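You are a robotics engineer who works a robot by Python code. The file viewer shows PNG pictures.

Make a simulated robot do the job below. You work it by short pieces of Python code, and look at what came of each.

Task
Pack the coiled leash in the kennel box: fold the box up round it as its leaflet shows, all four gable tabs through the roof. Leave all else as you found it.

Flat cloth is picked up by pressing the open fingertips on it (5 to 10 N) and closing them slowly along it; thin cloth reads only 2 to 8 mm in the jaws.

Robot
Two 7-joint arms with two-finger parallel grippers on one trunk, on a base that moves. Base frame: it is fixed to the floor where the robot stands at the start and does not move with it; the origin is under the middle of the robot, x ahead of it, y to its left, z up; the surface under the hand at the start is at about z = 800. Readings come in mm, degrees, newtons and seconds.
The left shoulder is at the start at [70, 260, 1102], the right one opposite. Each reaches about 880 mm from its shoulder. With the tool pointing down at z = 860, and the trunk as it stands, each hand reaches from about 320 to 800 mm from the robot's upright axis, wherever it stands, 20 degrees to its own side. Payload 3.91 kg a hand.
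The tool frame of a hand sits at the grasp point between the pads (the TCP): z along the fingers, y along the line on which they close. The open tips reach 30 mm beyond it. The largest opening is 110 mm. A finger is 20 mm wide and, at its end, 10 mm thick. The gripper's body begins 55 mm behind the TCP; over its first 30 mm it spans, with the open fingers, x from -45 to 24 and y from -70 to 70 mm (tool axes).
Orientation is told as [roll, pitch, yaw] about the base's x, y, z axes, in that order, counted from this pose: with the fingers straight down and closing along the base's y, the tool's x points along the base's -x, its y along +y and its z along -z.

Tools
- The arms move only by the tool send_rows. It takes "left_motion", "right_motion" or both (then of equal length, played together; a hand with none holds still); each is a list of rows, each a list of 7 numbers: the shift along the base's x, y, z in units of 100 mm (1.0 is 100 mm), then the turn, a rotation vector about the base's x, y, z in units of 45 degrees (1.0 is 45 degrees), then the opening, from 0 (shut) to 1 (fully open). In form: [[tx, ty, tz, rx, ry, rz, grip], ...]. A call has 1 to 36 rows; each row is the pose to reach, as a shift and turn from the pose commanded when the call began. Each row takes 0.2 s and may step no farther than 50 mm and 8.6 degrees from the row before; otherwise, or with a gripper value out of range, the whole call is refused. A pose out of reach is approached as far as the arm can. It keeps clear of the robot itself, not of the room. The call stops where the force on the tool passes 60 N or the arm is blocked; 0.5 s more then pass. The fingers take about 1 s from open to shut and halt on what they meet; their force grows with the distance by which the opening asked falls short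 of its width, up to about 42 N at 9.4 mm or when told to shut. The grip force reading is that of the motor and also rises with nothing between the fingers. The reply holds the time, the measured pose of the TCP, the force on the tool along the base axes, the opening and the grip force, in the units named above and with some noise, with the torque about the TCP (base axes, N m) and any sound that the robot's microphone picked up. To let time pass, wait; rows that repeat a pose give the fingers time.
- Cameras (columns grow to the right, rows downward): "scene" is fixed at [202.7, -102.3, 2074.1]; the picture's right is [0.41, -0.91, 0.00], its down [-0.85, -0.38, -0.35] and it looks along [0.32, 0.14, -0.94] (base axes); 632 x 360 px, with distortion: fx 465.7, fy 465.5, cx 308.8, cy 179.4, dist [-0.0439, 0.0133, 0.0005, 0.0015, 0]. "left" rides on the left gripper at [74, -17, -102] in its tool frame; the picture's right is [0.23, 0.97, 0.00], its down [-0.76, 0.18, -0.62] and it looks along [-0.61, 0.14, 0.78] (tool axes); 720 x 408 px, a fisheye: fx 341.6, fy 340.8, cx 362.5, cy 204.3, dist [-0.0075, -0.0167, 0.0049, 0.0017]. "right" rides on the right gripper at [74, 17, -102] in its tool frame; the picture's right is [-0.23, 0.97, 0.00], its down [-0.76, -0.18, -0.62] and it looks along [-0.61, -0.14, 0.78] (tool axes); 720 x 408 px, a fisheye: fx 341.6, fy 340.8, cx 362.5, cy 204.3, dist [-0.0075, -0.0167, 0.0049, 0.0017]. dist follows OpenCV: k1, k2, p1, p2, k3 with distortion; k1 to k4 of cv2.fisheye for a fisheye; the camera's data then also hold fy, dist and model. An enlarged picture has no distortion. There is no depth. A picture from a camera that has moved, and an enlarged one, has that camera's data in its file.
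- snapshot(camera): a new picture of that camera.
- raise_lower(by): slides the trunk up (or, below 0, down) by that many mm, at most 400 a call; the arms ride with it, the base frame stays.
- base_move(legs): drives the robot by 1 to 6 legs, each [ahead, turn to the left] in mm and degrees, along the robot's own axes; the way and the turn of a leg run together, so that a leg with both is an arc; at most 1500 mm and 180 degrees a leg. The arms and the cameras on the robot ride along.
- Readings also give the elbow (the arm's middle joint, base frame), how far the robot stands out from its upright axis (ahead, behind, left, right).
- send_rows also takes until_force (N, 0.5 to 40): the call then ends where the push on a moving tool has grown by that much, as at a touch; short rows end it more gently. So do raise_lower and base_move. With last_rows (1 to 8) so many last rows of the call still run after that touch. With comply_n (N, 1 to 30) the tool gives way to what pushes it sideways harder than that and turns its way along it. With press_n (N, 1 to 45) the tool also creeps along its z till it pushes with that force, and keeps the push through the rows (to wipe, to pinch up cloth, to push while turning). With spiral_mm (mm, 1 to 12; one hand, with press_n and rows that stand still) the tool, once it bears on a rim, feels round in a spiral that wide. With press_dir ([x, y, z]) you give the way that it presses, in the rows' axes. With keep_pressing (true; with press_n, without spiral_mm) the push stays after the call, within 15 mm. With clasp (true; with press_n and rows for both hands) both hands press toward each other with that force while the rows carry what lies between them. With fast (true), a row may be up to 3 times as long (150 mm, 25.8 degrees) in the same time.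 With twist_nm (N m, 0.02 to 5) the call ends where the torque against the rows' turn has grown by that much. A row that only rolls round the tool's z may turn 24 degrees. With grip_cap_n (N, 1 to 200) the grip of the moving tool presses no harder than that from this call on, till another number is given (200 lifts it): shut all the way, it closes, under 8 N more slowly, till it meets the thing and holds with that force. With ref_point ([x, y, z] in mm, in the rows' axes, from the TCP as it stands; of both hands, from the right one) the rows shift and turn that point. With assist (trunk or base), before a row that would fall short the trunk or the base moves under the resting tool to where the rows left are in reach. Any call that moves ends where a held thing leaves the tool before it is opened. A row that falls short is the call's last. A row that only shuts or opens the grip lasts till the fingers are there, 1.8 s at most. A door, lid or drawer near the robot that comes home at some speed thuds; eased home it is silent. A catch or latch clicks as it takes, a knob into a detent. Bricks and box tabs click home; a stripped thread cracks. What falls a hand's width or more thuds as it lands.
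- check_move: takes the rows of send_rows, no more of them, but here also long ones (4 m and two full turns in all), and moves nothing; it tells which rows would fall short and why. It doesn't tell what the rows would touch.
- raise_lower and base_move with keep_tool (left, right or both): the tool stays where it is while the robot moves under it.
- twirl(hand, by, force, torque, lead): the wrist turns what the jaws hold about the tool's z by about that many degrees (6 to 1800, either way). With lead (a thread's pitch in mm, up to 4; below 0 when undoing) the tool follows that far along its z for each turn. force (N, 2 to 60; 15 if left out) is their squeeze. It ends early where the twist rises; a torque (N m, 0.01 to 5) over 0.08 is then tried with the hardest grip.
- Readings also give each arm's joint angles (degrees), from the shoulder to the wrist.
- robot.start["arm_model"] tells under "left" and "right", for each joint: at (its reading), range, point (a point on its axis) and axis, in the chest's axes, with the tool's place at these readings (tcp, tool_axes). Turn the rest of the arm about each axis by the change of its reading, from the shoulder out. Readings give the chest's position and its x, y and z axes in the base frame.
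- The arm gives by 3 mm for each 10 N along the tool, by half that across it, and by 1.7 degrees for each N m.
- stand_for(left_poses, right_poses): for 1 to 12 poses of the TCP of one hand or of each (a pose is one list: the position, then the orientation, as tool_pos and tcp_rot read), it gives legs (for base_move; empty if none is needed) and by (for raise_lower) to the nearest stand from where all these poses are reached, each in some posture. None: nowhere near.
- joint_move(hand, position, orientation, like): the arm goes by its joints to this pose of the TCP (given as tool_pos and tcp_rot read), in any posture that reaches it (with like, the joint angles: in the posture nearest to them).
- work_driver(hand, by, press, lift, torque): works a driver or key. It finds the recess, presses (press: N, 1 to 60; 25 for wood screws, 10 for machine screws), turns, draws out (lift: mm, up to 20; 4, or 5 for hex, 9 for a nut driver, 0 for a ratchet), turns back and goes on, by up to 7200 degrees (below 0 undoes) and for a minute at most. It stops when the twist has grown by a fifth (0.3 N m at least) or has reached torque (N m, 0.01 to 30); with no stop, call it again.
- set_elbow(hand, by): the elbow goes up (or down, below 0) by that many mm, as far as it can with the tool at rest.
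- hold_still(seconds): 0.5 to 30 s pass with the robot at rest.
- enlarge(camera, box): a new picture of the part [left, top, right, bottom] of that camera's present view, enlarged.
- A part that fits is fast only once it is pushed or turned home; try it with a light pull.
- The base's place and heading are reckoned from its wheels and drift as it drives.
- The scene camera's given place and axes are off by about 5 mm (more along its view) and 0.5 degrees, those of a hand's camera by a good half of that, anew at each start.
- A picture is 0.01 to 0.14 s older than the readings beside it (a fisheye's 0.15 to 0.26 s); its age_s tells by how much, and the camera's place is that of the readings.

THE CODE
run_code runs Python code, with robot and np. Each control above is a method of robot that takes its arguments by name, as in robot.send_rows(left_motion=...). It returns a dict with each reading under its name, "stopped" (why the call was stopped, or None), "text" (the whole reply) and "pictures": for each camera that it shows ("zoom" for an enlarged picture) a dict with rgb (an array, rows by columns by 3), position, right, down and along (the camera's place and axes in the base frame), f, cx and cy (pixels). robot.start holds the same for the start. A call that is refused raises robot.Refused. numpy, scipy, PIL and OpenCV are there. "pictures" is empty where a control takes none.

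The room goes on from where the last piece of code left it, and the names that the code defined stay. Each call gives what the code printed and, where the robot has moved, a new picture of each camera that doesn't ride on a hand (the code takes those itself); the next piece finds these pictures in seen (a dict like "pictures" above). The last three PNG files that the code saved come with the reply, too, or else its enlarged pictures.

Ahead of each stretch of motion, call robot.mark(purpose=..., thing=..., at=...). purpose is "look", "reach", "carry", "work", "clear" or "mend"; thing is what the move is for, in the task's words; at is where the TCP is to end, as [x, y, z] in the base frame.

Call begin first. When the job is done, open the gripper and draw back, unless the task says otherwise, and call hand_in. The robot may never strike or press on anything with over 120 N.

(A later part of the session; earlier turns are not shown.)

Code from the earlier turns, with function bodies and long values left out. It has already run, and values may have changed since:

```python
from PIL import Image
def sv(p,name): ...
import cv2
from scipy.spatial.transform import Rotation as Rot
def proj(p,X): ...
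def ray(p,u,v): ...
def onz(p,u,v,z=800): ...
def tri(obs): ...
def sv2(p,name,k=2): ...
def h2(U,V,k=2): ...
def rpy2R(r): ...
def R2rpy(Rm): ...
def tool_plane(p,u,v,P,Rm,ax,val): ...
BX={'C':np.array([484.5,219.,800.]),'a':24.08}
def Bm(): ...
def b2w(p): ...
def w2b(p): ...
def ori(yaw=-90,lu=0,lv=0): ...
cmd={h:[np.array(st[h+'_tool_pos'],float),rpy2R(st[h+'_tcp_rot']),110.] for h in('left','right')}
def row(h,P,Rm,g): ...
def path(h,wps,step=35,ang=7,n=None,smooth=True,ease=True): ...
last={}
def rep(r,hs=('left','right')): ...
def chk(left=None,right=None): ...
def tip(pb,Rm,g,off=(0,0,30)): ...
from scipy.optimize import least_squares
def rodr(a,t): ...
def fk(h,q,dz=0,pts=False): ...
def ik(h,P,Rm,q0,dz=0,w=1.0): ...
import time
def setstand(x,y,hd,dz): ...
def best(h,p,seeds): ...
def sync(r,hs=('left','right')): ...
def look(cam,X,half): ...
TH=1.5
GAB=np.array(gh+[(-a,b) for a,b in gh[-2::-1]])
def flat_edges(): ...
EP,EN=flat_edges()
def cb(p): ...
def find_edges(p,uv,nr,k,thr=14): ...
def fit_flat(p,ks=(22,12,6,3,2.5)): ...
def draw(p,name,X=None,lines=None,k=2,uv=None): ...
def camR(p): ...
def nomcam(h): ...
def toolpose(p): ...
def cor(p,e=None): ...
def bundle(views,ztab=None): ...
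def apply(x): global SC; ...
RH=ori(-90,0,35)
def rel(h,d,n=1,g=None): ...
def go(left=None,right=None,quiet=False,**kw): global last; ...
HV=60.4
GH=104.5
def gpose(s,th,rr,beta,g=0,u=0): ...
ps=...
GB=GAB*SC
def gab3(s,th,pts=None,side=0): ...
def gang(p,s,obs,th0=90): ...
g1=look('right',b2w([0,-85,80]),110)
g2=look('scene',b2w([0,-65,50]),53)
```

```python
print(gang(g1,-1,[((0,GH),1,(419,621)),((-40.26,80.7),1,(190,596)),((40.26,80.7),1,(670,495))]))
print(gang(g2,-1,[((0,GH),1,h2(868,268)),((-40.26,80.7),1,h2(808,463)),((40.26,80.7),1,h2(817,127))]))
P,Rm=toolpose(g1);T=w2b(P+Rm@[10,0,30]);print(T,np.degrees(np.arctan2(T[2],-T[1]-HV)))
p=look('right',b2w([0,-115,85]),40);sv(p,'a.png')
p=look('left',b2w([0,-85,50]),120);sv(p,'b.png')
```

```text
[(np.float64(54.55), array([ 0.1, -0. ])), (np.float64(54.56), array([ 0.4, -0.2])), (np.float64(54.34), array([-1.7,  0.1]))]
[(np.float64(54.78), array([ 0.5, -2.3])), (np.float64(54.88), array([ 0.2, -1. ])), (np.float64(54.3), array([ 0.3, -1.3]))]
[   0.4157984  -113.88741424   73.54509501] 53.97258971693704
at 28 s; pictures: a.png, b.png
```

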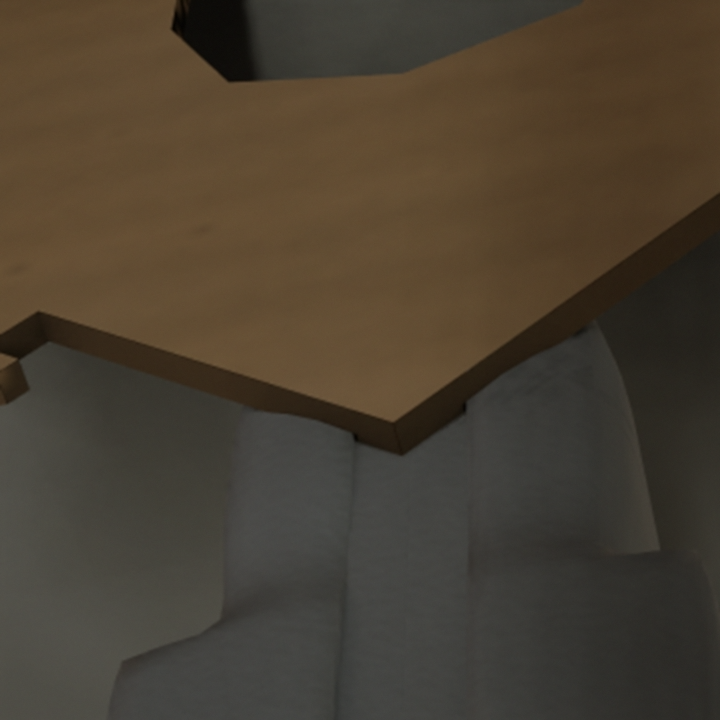

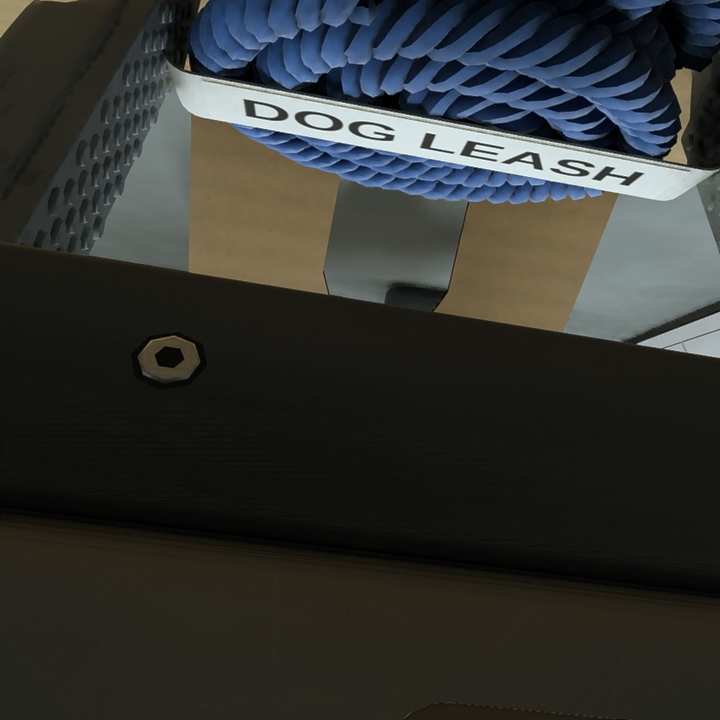

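```python
r=go(right=[gpose(-1,*a) for a in ((47,92,33),(38,95,33),(30,97,33),(27,98,33))])
g1=look('right',b2w([0,-125,60]),110);sv(g1,'a.png')
g2=look('scene',b2w([0,-85,50]),53);sv2(g2,'b.png')
```

```text
t 28.8 stopped: None
  left tcp [-0.8 12.9 35.6] tip [-0.8 -4.5 11.1] err [ 0.2 -0.4 -0.1] [-0.3 -0.   0. ] F [-1.4  1.8 16.1] w 87.1 22.2 J [  91   39 -103  111  -43    1   83]
  right tcp [   1.6 -174.2   63.4] tip [   1.6 -157.9   38.2] err [ 1.6 -1.7 -0.8] [-0.2 -0.2 -0. ] F [-0.5 -0.1 -0.6] w 0.0 32.0 J [ 102   23 -115   90  -39   27 -114]
   ["right joints allow a turn about the tool's z of: [300.0, -70.0]"]
at 29 s; pictures: scene, a.png, b.png
```

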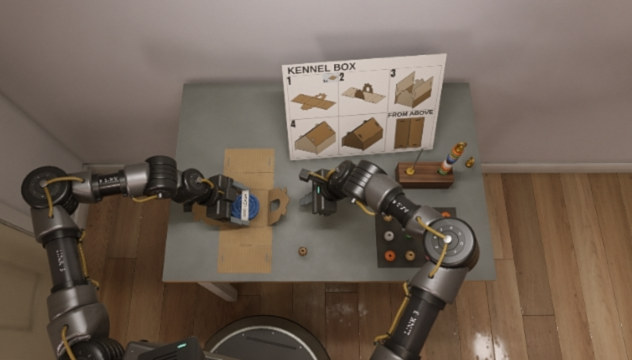

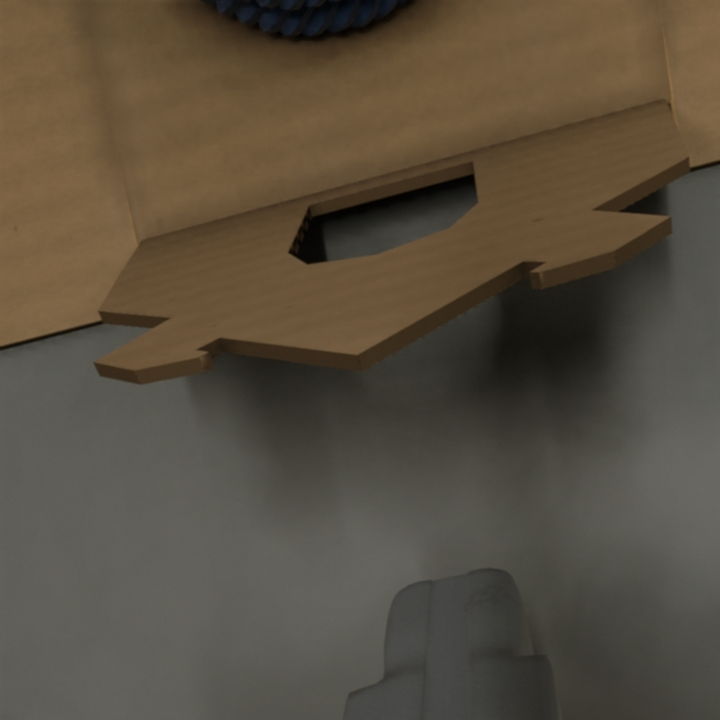

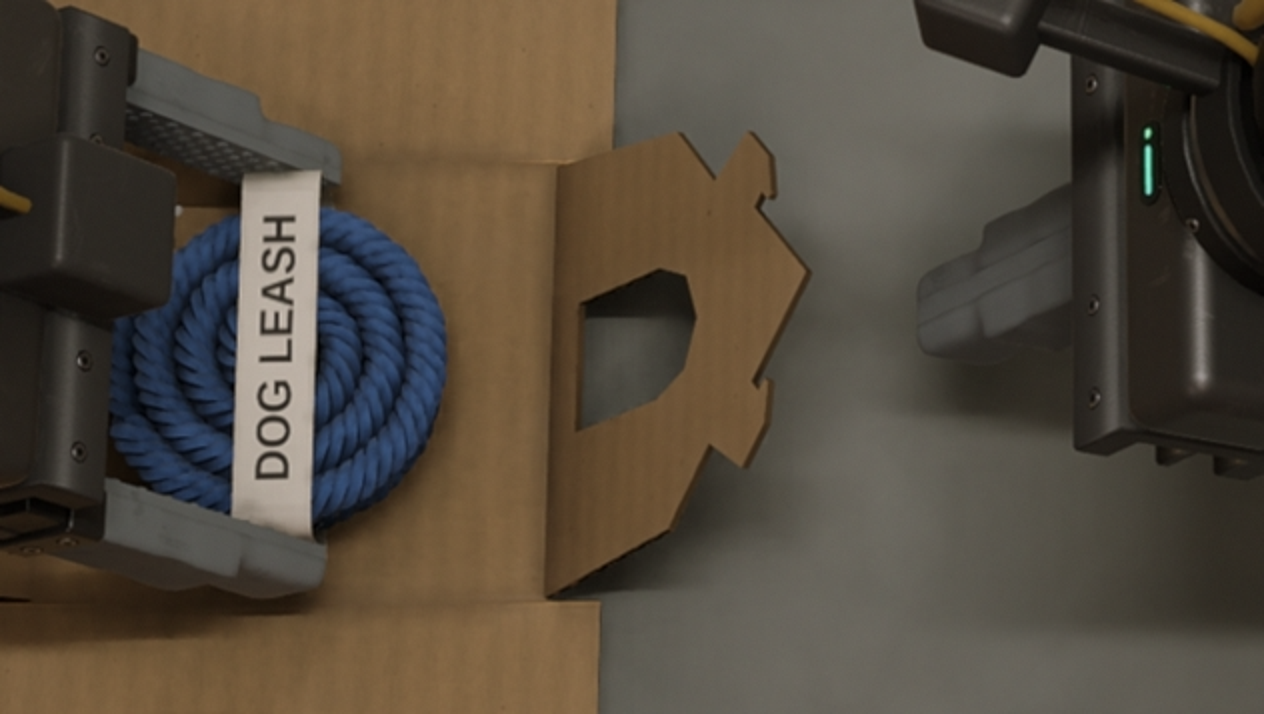

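```python
print(gang(g1,-1,[((0,GH),1,(359,355)),((-40.26,80.7),1,(95,362)),((40.26,80.7),1,(671,216))]))
time.sleep(2.5)
g3=look('right',b2w([0,-125,60]),110);sv(g3,'a.png');print(robot.snapshot(camera='right')['taken'])
```

```text
[(np.float64(49.51), array([-2.2,  0.6])), (np.float64(48.93), array([ 0.6, -0.3])), (np.float64(49.03), array([-5.3,  0.3]))]
at 29 s; pictures: a.png
```

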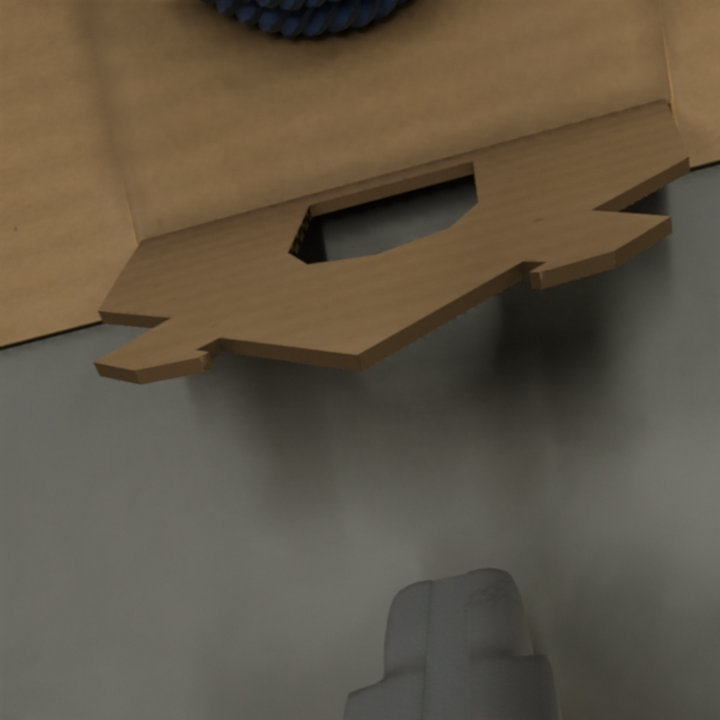

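```python
robot.mark(purpose='carry',thing='coiled leash',at=list(tip([124,24,11.3],RH,60)[0]))
cmd['left']=list(tip([-0.9,-4.3,11.1],RH,60))
pl_=path('left',[tip([3,-4,26],RH,60),tip([115,22,28],RH,60),tip([124,24,15],RH,60)],n=8)
pr_=[gpose(-1,a,rr,33) for a,rr in zip(np.linspace(29,47,8),np.linspace(97,92,8))]
r=go(left=pl_,right=pr_)
p=look('scene',b2w([30,0,0]),70);sv2(p,'b.png')
```

```text
t 30.8 stopped: None
  left tcp [124.4  38.8  36.2] tip [124.4  21.5  11.7] err [ 0.4 -2.4 -3.4] [-0.1  0.  -0.1] F [-2.3 -0.2  9.1] w 87.1 22.2 J [  93   34 -106   81  -45   21   66]
  right tcp [   0.4 -149.1   87. ] tip [   0.5 -132.9   61.8] err [ 0.4 -1.3 -0. ] [-0.2 -0.2 -0. ] F [-0.4  0.6  0.7] w 0.0 32.3 J [ 104   21 -113   92  -40   27 -111]
   ["left joints allow a turn about the tool's z of: [260.0, -120.0]", "right joints allow a turn about the tool's z of: [300.0, -80.0]"]
at 31 s; pictures: scene, b.png
```

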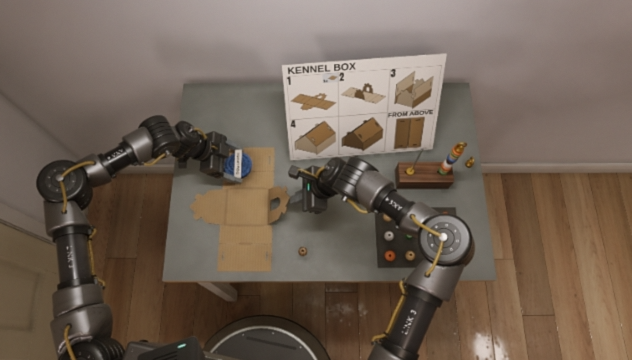

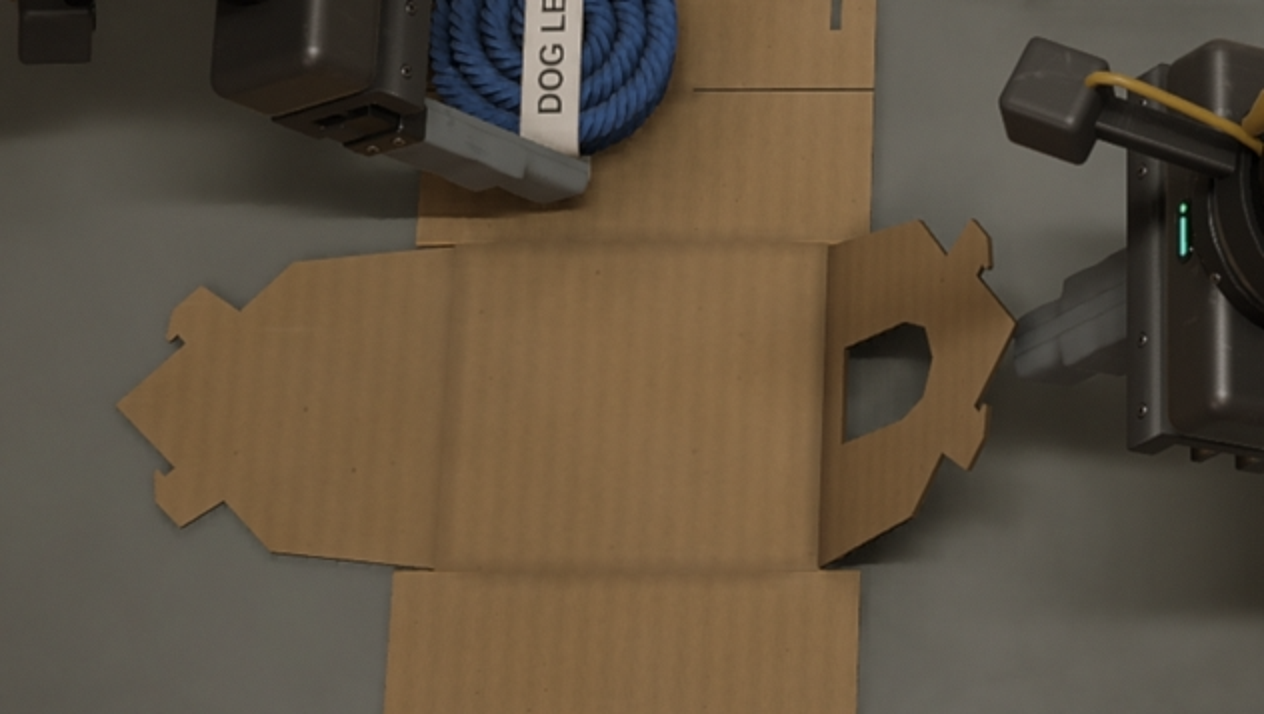

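```python
cmd['left']=list(tip([124.5,20.3,9.5],RH,60))
robot.mark(purpose='work',thing='door gable of the kennel box',at=list(gpose(-1,146,90,15)[0]))
ps=[gpose(-1,a,90,np.interp(a,[100,146],[33,15])) for a in (55,68,83,98,113,126,137,144,146)]
chk(right=ps)
r=go(right=ps)
g0=look('right',b2w([0,0,50]),110);sv(g0,'a.png')
P,Rm=toolpose(g0);T=w2b(P+Rm@[10,0,30]);print(T,np.degrees(np.arctan2(T[2],-T[1]-HV)))
r=go(right=[gpose(-1,a,90,np.interp(a,[100,146],[33,15])) for a in (140,128,113,98,85,74,68)])
g1=look('right',b2w([0,-65,80]),110);sv(g1,'b.png')
g2=look('scene',b2w([0,-45,50]),53);sv2(g2,'c.png')
```

```text
every row is in reach
t 33.1 stopped: None
  left tcp [124.5  38.7  36.2] tip [124.5  21.5  11.7] err [-0.   1.2  2.1] [-0.1 -0.1 -0. ] F [-2.4  0.9  8.4] w 87.1 22.1 J [  93   34 -106   81  -45   21   66]
  right tcp [ 1.7 -3.3 77.4] tip [ 1.7  4.4 48.4] err [ 1.7 -0.1  0.7] [-0.   0.   0.2] F [1.4 0.9 0.6] w 0.0 32.6 J [ 107   -8 -114   77  -51   26  -99]
   ["right joints allow a turn about the tool's z of: [280.0, -100.0]"]
[ 1.31092169 11.6467691  51.24606282] 144.5761821525986
t 35.2 stopped: None
  left tcp [124.6  38.8  36.2] tip [124.7  21.5  11.7] err [0.1 1.3 2.1] [-0.1 -0.1 -0. ] F [-2.1 -1.1  7.3] w 87.1 22.1 J [  93   34 -106   81  -44   21   66]
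  right tcp [   0.3 -119.6  102.1] tip [   0.3 -103.3   76.9] err [ 0.3 -0.8 -1.1] [-0.1 -0.1 -0. ] F [ 0.3  0.2 -0.8] w 0.0 32.3 J [ 105   18 -112   92  -40   27 -107]
   ["right joints allow a turn about the tool's z of: [290.0, -80.0]"]
at 35 s; pictures: scene, a.png, b.png, c.png
```

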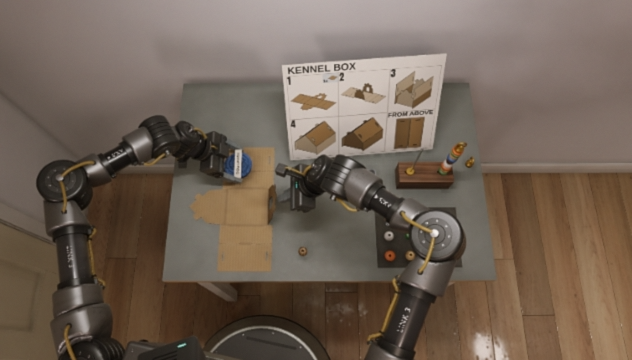

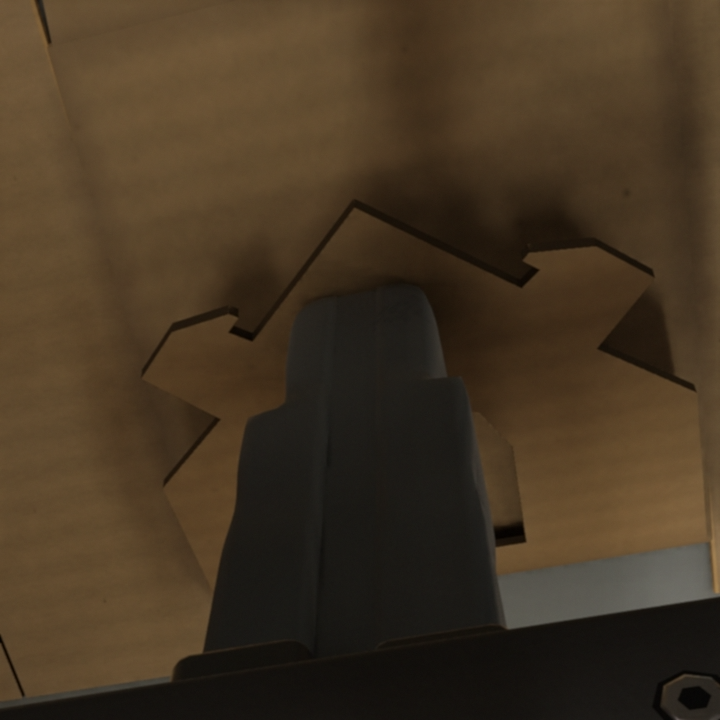

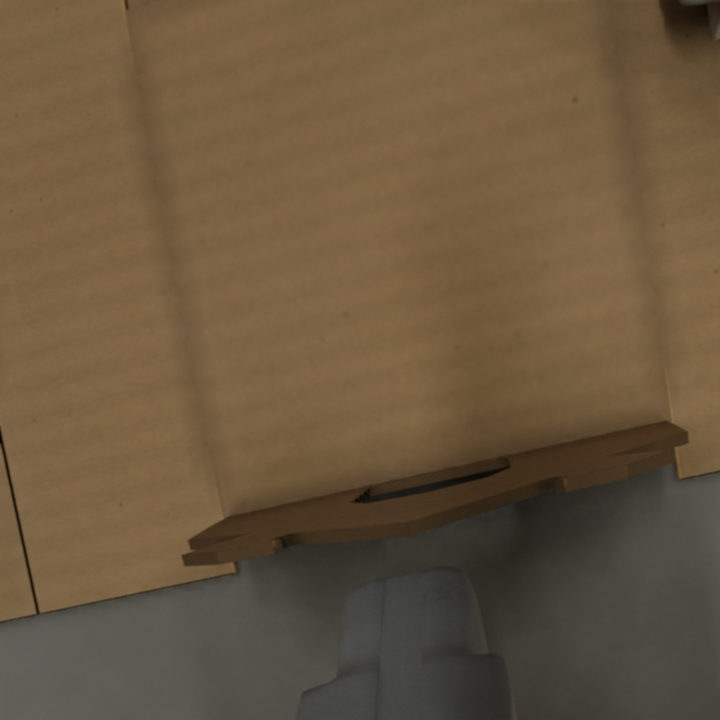

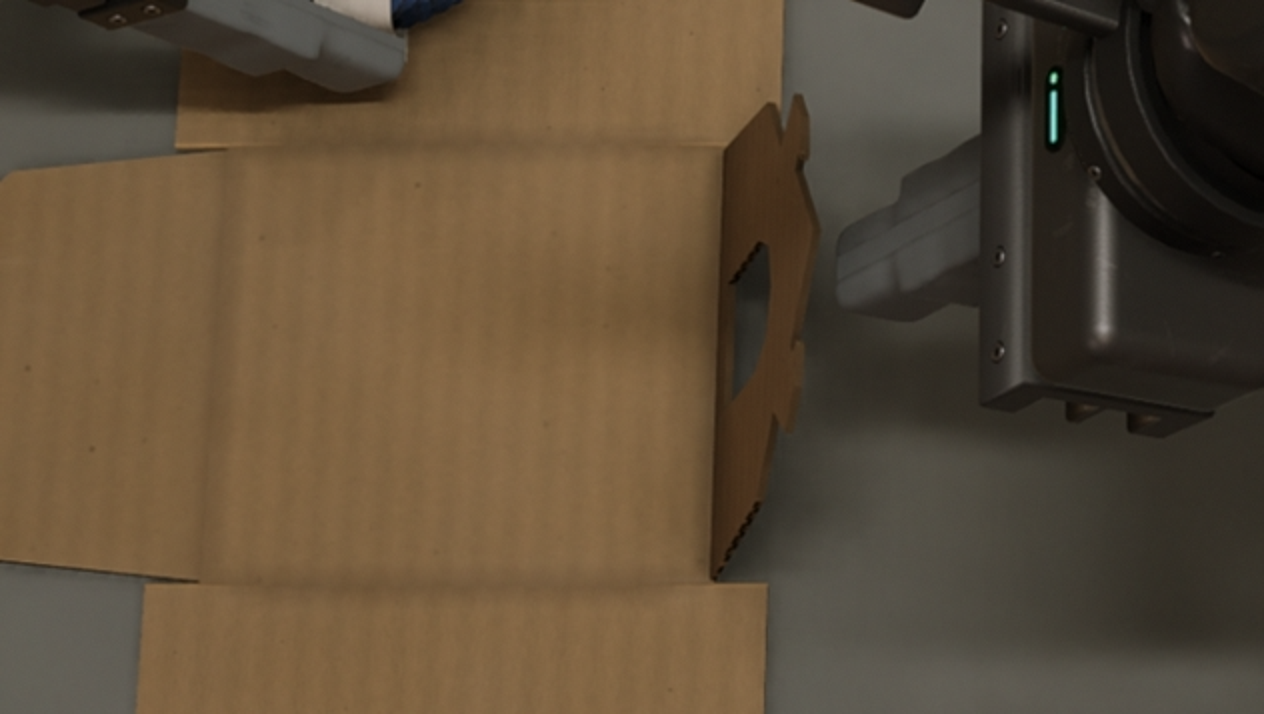

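```python
def fitbox(pics,sel,ks=(25,12,6,3,2.5),update=True):
    P0=(EP*[SC,SC,1])[sel];N0=EN[sel];x=np.zeros(3)
    def T(P,x): return b2w(Rot.from_euler('z',x[2],degrees=True).apply(P)+[x[0],x[1],0])
    cp=[]
    for p in pics: cb(p);cp.append(cor(p))
    for k in ks:
        O=[]
        for p in cp:
            fr=((T(P0,x)-p['position'])@p['along'])>20
            uv=proj(p,T(P0,x));tg=proj(p,T(P0+np.cross([0,0,1],N0),x))-uv;nr=np.c_[tg[:,1],-tg[:,0]];nr/=np.linalg.norm(nr,axis=1)[:,None]
            nr*=np.sign(((proj(p,T(P0+N0,x))-uv)*nr).sum(1))[:,None]
            q,ok=find_edges(p,uv,nr,k);ok&=fr;O.append((p,P0[ok],q[ok],nr[ok]))
        s=least_squares(lambda x:np.concatenate([((proj(p,T(P,x))-q)*nr).sum(1) for p,P,q,nr in O if len(P)]),x,loss='cauchy',f_scale=k/5);x=s.x
    print('box shift',x.round(2),(np.abs(s.fun)<1).sum(),len(s.fun))
    if update: BX['C']=b2w([x[0],x[1],0]);BX['a']+=x[2]
    return x
s1=look('scene',b2w([-100,0,0]),53);s2=look('scene',b2w([0,50,0]),53)
fitbox([s1,s2],(EP[:,1]>-76)&(EP[:,0]<60))
print(gang(g0,-1,[((0,GH),1,(355,199)),((-40.26,80.7),-1,(143,378)),((40.26,80.7),-1,(654,277))],145))
print(gang(g1,-1,[((0,GH),1,(410,522)),((-40.26,80.7),1,(182,555)),((40.26,80.7),1,(675,447))]))
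print(gang(g2,-1,[((0,GH),-1,h2(820,230)),((-40.26,80.7),-1,h2(795,432)),((40.26,80.7),-1,h2(802,94))]))
```

```text
box shift [ 4.06 -0.58 -0.  ] 154 157
[(np.float64(145.28), array([-4.5,  0.4])), (np.float64(145.08), array([-5.6, -0.4])), (np.float64(144.84), array([ 0.6, -0.2]))]
[(np.float64(73.12), array([ 4.2, -0.9])), (np.float64(73.22), array([ 5.8, -1.7])), (np.float64(73.16), array([ 3.9, -0.4]))]
[(np.float64(73.51), array([ 0.2, -2. ])), (np.float64(73.09), array([ 0.1, -0.8])), (np.float64(73.3), array([ 0.1, -1.3]))]
at 35 s; pictures: 128_zoom.png, 130_zoom.png
```

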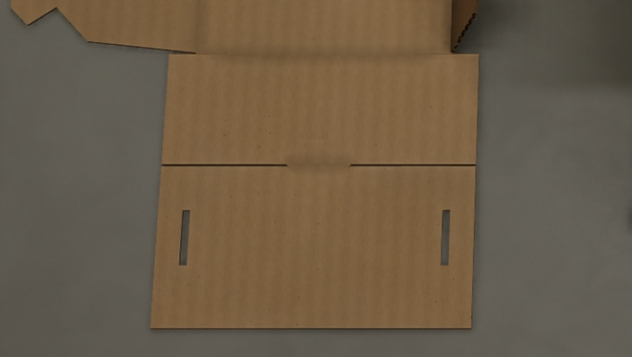

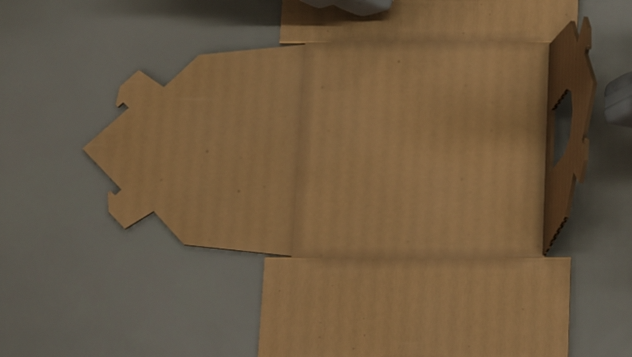

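```python
def gpose(s,th,rr,beta,g=0,u=0):
    t=np.radians(th);return tip([u,s*(HV+rr*np.cos(t)+TH/2*np.sin(t)),TH/2+rr*np.sin(t)-TH/2*np.cos(t)],ori(-90,0,s*beta),g,off=(-10*s,0,30))
cmd['right'][0]=cmd['right'][0]+Bm()@[0.6,-1.2,0.1]
bt=lambda a:np.interp(a,[100,171],[33,4])
robot.mark(purpose='work',thing='door gable of the kennel box',at=list(gpose(-1,171.5,88,4)[0]))
ps=[gpose(-1,a,88,bt(a)) for a in (78,94,112,130,146,158,166,170,171.5)]
chk(right=ps)
print(ik('right',ps[-1][0],ps[-1][1],np.array(last['right_joint angles'])))
```

```text
every row is in reach
(array([ 103.0911312 ,  -19.59506345, -114.80652884,   63.52866235,  -64.436781  ,   24.93678334, -104.9969179 ]), np.float64(0.017619544526397857), np.float64(3.404936550227145))
at 35 s; pictures: scene
```

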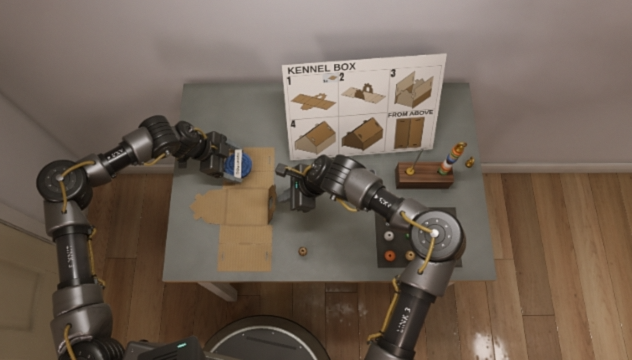

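```python
r=go(right=ps)
g0=look('right',b2w([0,30,15]),110);sv(g0,'a.png')
gl=look('left',b2w([0,30,15]),80)
T=w2b(np.array(r['right_tool_pos'])+rpy2R(r['right_tcp_rot'])@[10,0,30]);print(T,np.degrees(np.arctan2(T[2]-1.5,-T[1]-HV)))
r=go(right=[gpose(-1,a,88,bt(a)) for a in (166,155,141,126,111,98,88,80)])
g1=look('right',b2w([0,-60,80]),110);sv(g1,'b.png')
g2=look('scene',b2w([0,-45,50]),53);sv2(g2,'c.png')
```

```text
t 37.5 stopped: None
  left tcp [120.7  39.3  36.2] tip [120.7  22.1  11.7] err [0.2 1.2 2.1] [-0.1 -0.1 -0. ] F [-2.1 -1.1  7.3] w 87.1 21.9 J [  92   34 -106   81  -44   21   66]
  right tcp [ 0.1 14.7 43.9] tip [ 0.  16.6 14. ] err [0.1 0.2 0.2] [-0.3  0.1  0.3] F [-0.9 -0.6  0. ] w 0.0 32.1 J [ 107  -21 -122   66  -56   30 -100]
   ["right joints allow a turn about the tool's z of: [290.0, -50.0]"]
[-0.02343202 26.59940799 14.60377486] 171.43454478203364
t 39.4 stopped: None
  left tcp [120.7  39.4  36.2] tip [120.7  22.2  11.7] err [0.3 1.3 2.1] [-0.1 -0.1 -0. ] F [-1.5  0.5  7.9] w 87.1 22.0 J [  92   34 -106   81  -44   21   66]
  right tcp [  -0.  -100.2  107. ] tip [  0.1 -84.   81.7] err [-0.  1. -0.] [-0.4 -0.3  0. ] F [ 0.7 -0.1 -0.8] w 0.0 32.7 J [ 104   15 -110   90  -42   26 -106]
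   ["right joints allow a turn about the tool's z of: [290.0, -80.0]"]
at 39 s; pictures: scene, a.png, b.png, c.png
```

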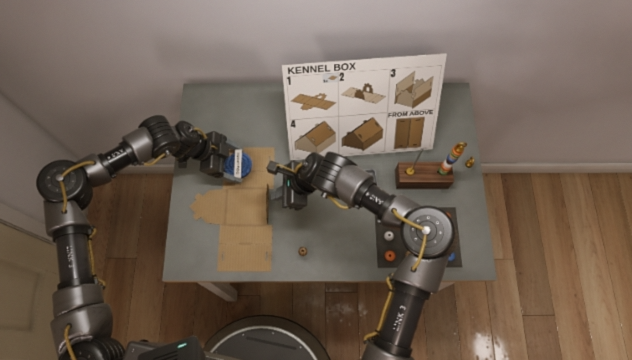

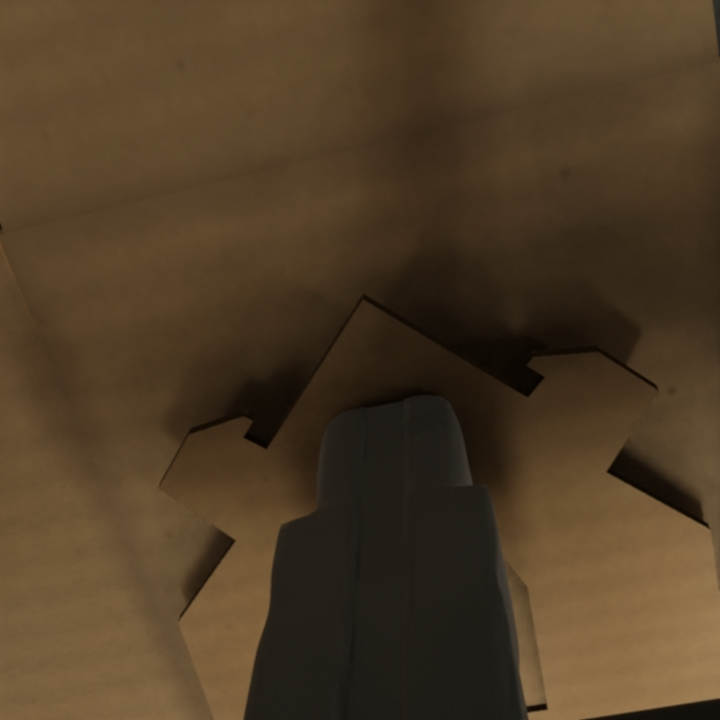

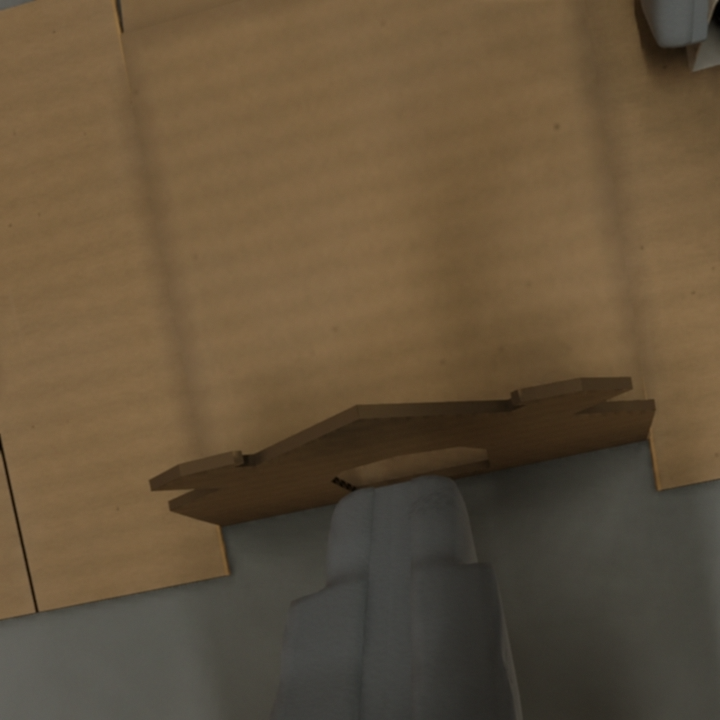

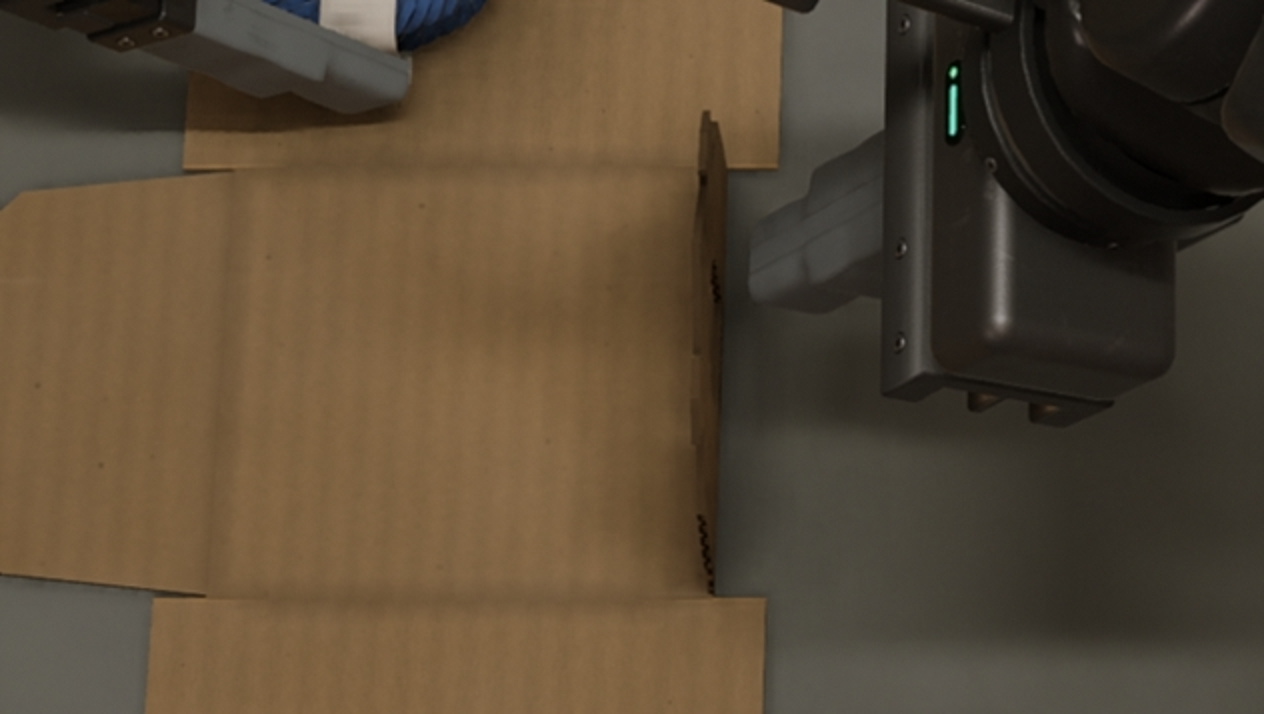

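```python
WV=73.8*SC
def gfit(p,s,base,gob,th0=90):
    q=cor(p)
    def f(x):
        X=np.array([b for b,_ in base]+[gab3(s,x[0],pt,side)[0] for pt,side,_ in gob]);uv=np.array([b[-1] for b in base+gob],float)
        return np.r_[(proj(q,b2w(X+x[1:4]))-uv).ravel(),x[1:4]/.8]
    so=least_squares(f,[th0,0,0,0]);print('angle,shift',so.x.round(2),'res',so.fun[:-3].round(1));return so.x
gfit(g1,-1,[((-54.5,-WV,0),(230,575)),((54.5,-WV,0),(657,490))],[((0,GH),1,(357,405)),((0,GH),-1,(360,418)),((-40.26,80.7),1,(149,481)),((-40.26,80.7),-1,(151,491)),((40.26,80.7),1,(630,377)),((40.26,80.7),-1,(633,389))])
gfit(g2,-1,[((54.5,-WV,1.5),h2(778,167)),((-54.5,-WV,1.5),h2(765,598)),((54.5,WV,1.5),h2(184,167)),((-54.5,WV,1.5),h2(153,598))],[((40.26,80.7),1,h2(703,112)),((40.26,80.7),-1,h2(710,112))])
def crop(p,name,box,k=4,lines=None,gam=.8):
    draw(p,'tmp_.jpg',lines=lines,k=k);im=np.array(Image.open('tmp_.jpg').crop([b*k for b in box])).astype(float);Image.fromarray((255*(im/255)**gam).astype('uint8')).save(name)
draw(cor(g1),'a.png',lines=[b2w(gab3(-1,90,side=s)) for s in(1,-1)])
```

```text
angle,shift [88.84  0.12 -5.14  1.7 ] res [ 0.8 -1.4  0.8 -0.7 -0.5  1.4 -1.4 -0.6  0.9  0.3  0.8 -0.8  0.4  0.9 -1.1 -1.4]
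angle,shift [88.34 -0.41 -0.3  -0.25] res [-0.4  0.5  0.4 -0.2 -0.6  0.9  0.4  0.4  0.1 -1.  -0.1 -0.9]
at 39 s; pictures: a.png
```

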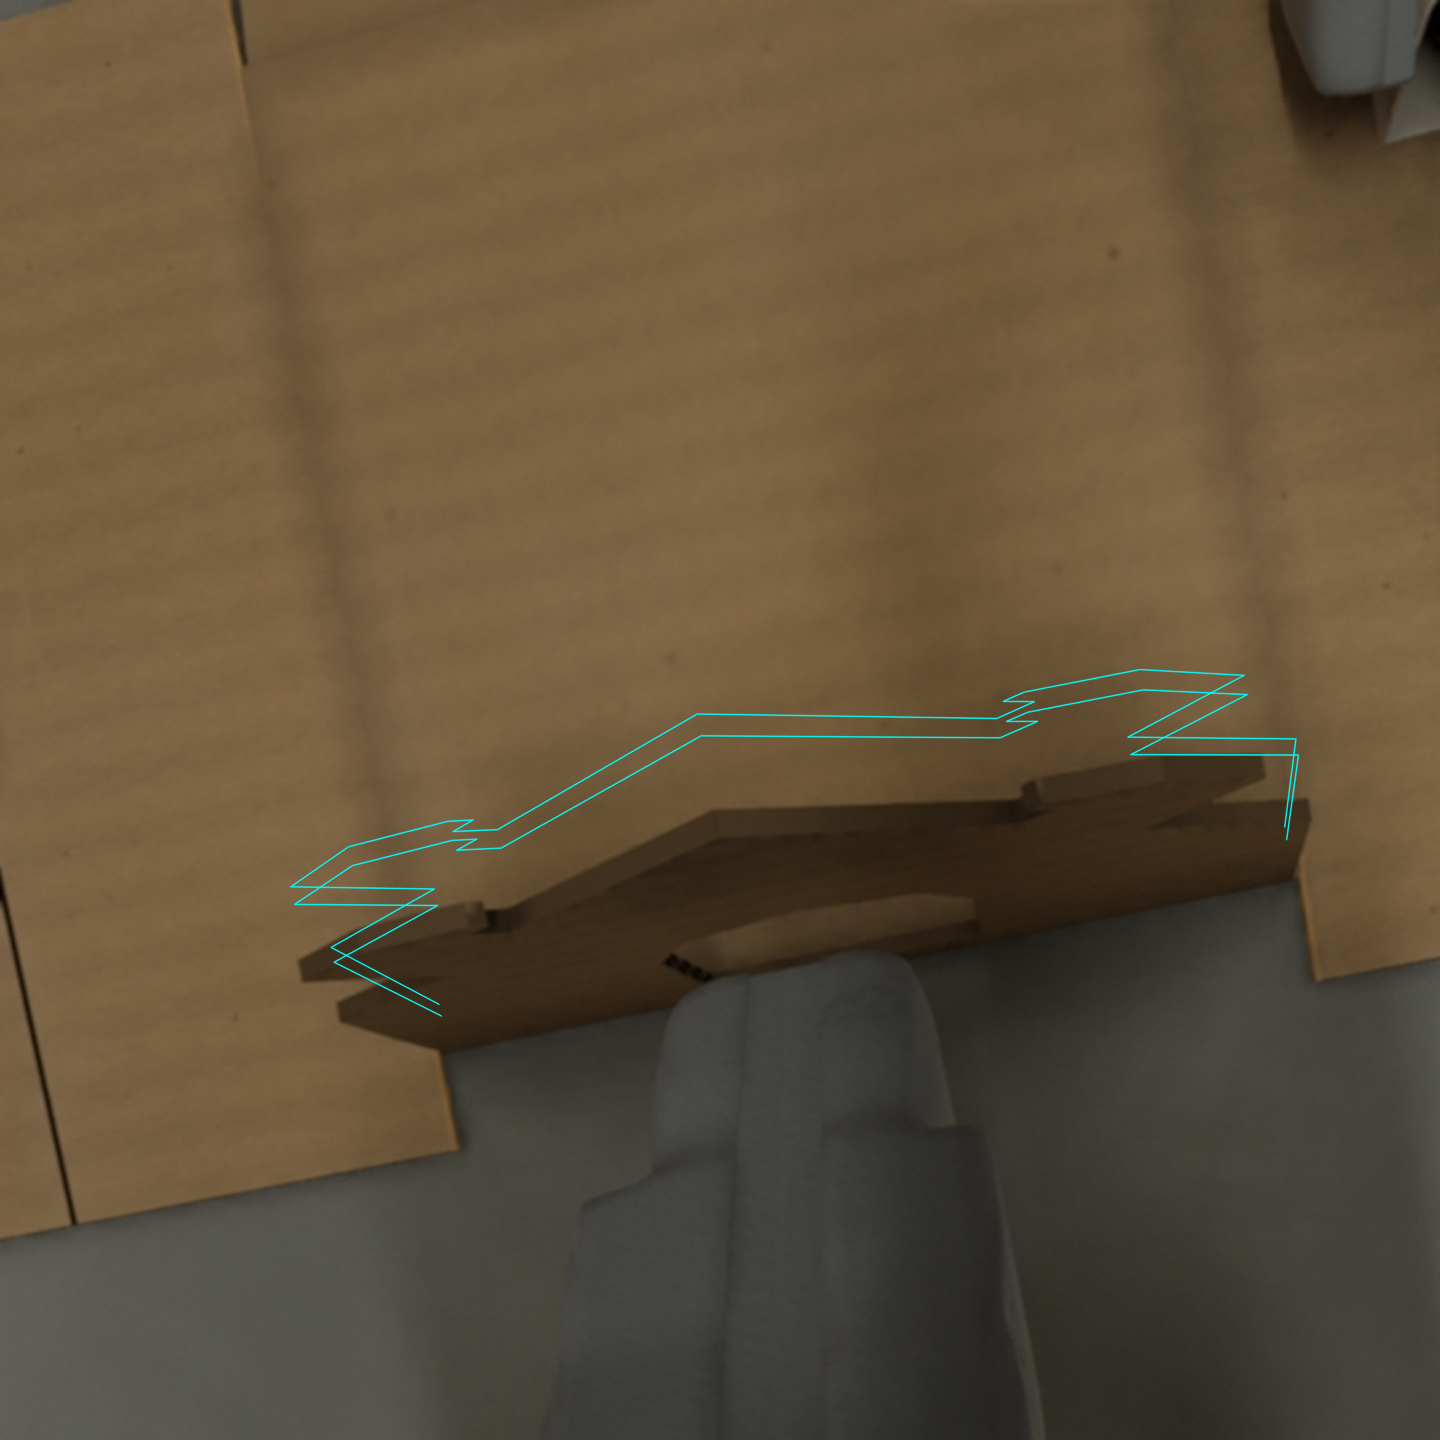

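```python
g1=look('right',b2w([0,-60,80]),110);draw(cor(g1),'a.png',lines=[b2w(gab3(-1,90,side=s)) for s in(1,-1)])
print(w2b(cor(g1)['position']))
SL=np.array([130.4,156.3])*SC;SV=60.72*SC;SW=1.9
def slot0(su,sv_): return np.array([[su*SL[0],sv_*(SV-SW),TH],[su*SL[1],sv_*(SV-SW),TH],[su*SL[1],sv_*(SV+SW),TH],[su*SL[0],sv_*(SV+SW),TH],[su*SL[0],sv_*(SV-SW),TH]])
g3=look('right',b2w([-140,-62,0]),30);draw(cor(g3),'b.png',lines=[b2w(slot0(-1,-1)),b2w([[-100,-WV,TH],[-180,-WV,TH]])],k=1)
g4=look('right',b2w([140,-62,0]),30);draw(cor(g4),'c.png',lines=[b2w(slot0(1,-1)),b2w([[100,-WV,TH],[180,-WV,TH]])],k=1)
```

```text
[ 17.68956064 -95.52425788 237.10301108]
at 39 s; pictures: a.png, b.png, c.png
```

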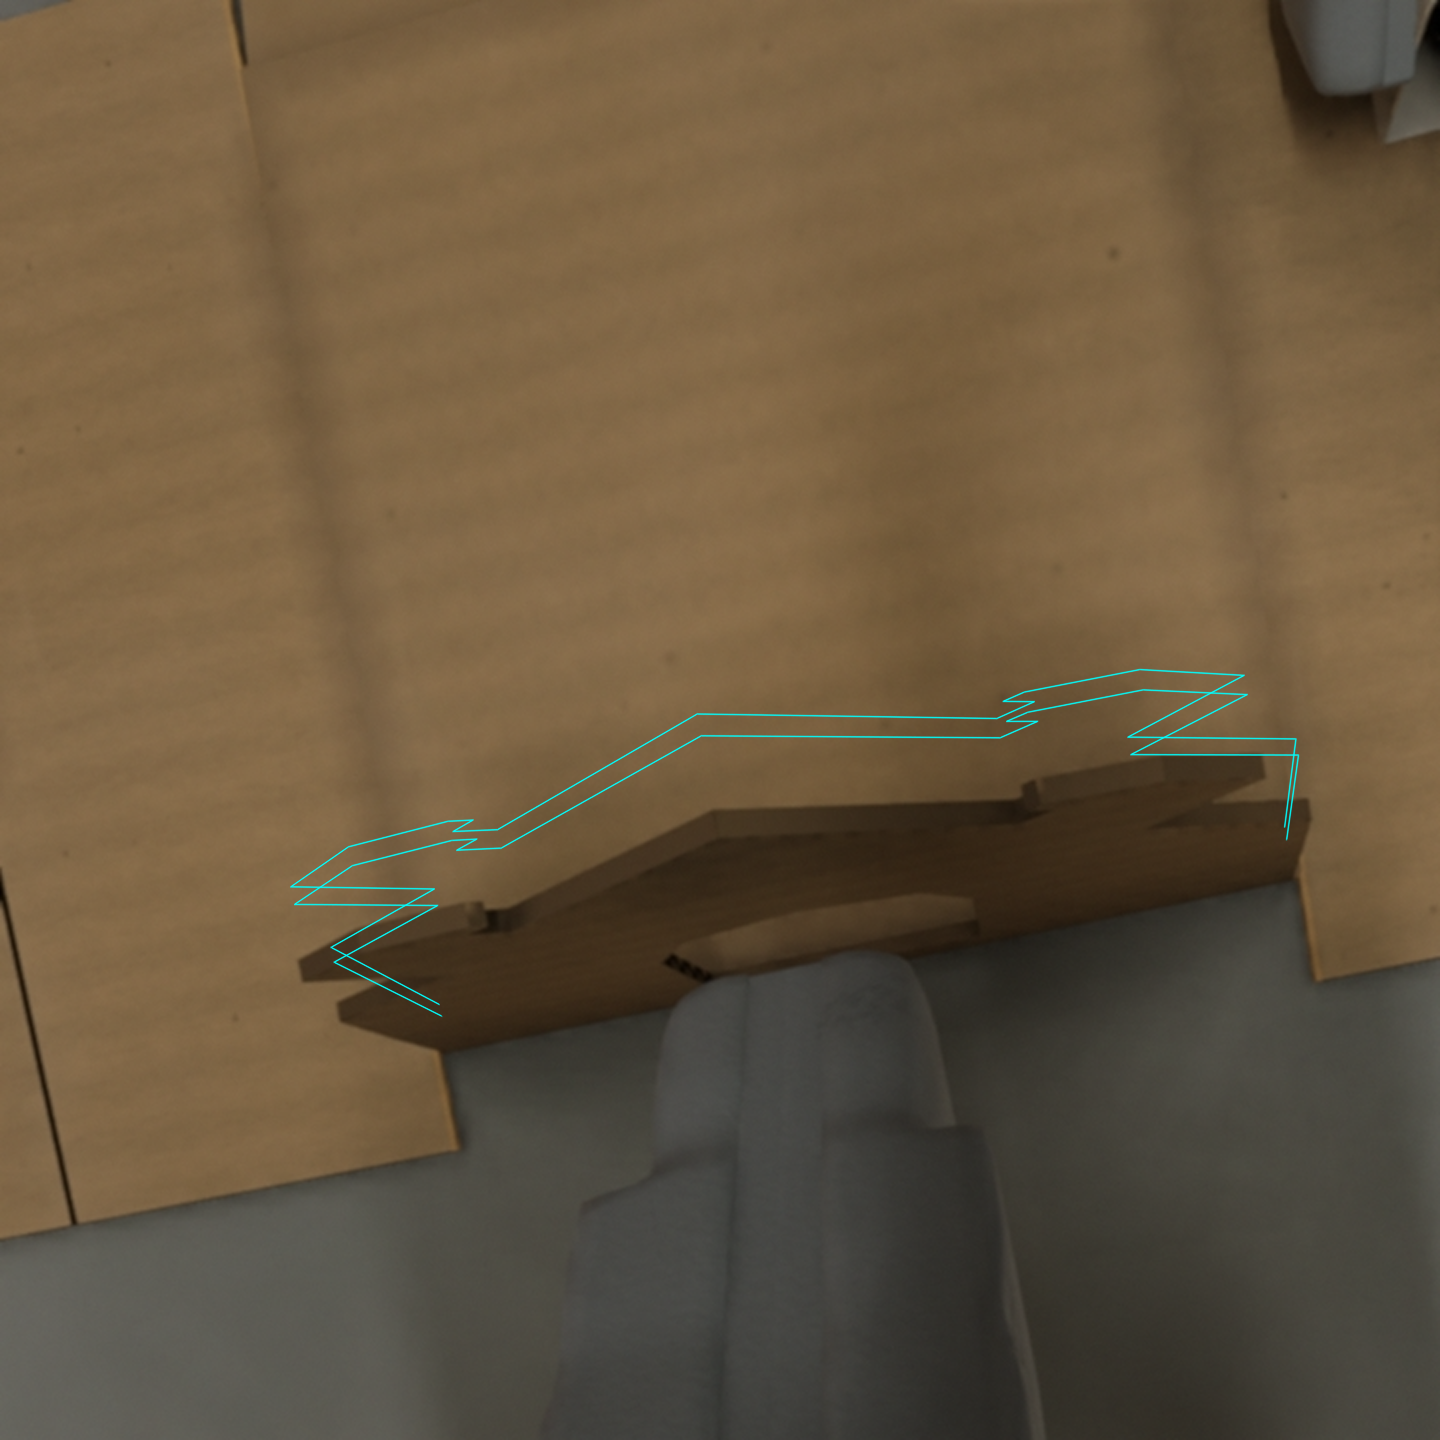

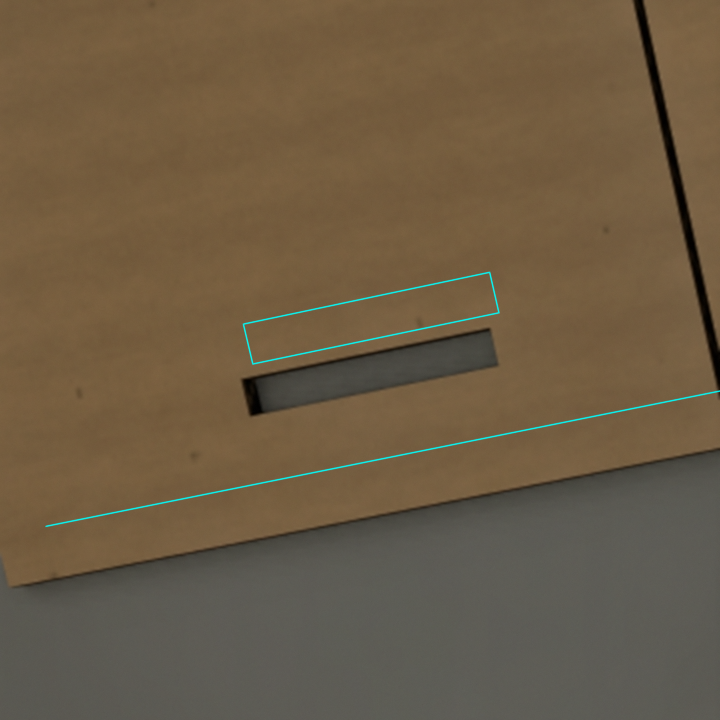

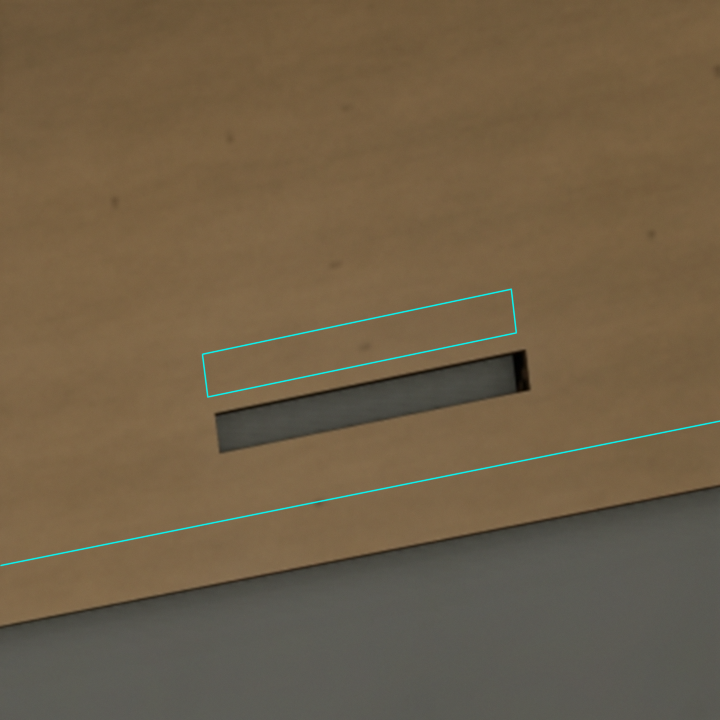

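```python
r=robot.hold_still(seconds=0.6);rep(r)
g1=look('right',b2w([0,-60,80]),110);g2=look('scene',b2w([0,-45,50]),53)
r=robot.hold_still(seconds=2);rep(r)
g3=look('right',b2w([0,-60,80]),110);g4=look('scene',b2w([0,-45,50]),53)
draw(cor(g3),'a.png',lines=[b2w(gab3(-1,90,side=s)) for s in(1,-1)]+[b2w([[s*100,-WV,0],[s*54.5,-WV,0],[s*54.5,-62,0]]) for s in(1,-1)])
Image.fromarray(np.hstack([cv2.resize(g['rgb'][40:310,320:400],None,fx=5,fy=5,interpolation=cv2.INTER_CUBIC) for g in(g2,g4)])).save('b.png')
```

```text
t 40.0 stopped: None
  left tcp [120.8  39.4  36.2] tip [120.8  22.1  11.7] err [0.4 1.3 2.1] [-0.1 -0.1 -0. ] F [-2.3  0.4  8.5] w 87.1 22.2 J [  93   34 -106   81  -44   21   66]
  right tcp [   0.4 -100.3  106.9] tip [  0.5 -84.   81.7] err [ 0.4  0.9 -0.1] [-0.1 -0.3  0. ] F [ 0.7  0.  -0.6] w 0.0 32.8 J [ 104   15 -110   90  -42   26 -106]
t 42.0 stopped: None
  left tcp [120.8  39.4  36.1] tip [120.8  22.1  11.6] err [0.4 1.3 2. ] [-0.1 -0.1 -0. ] F [-1.2 -1.1  8.9] w 87.1 21.8 J [  92   34 -105   81  -44   21   66]
  right tcp [   0.3 -100.1  107.1] tip [  0.4 -83.8  81.9] err [0.3 1.  0.1] [-0.1 -0.3  0.1] F [-0.8 -0.2  0.2] w 0.0 32.5 J [ 104   15 -110   90  -42   26 -106]
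at 42 s; pictures: scene, a.png, b.png
```

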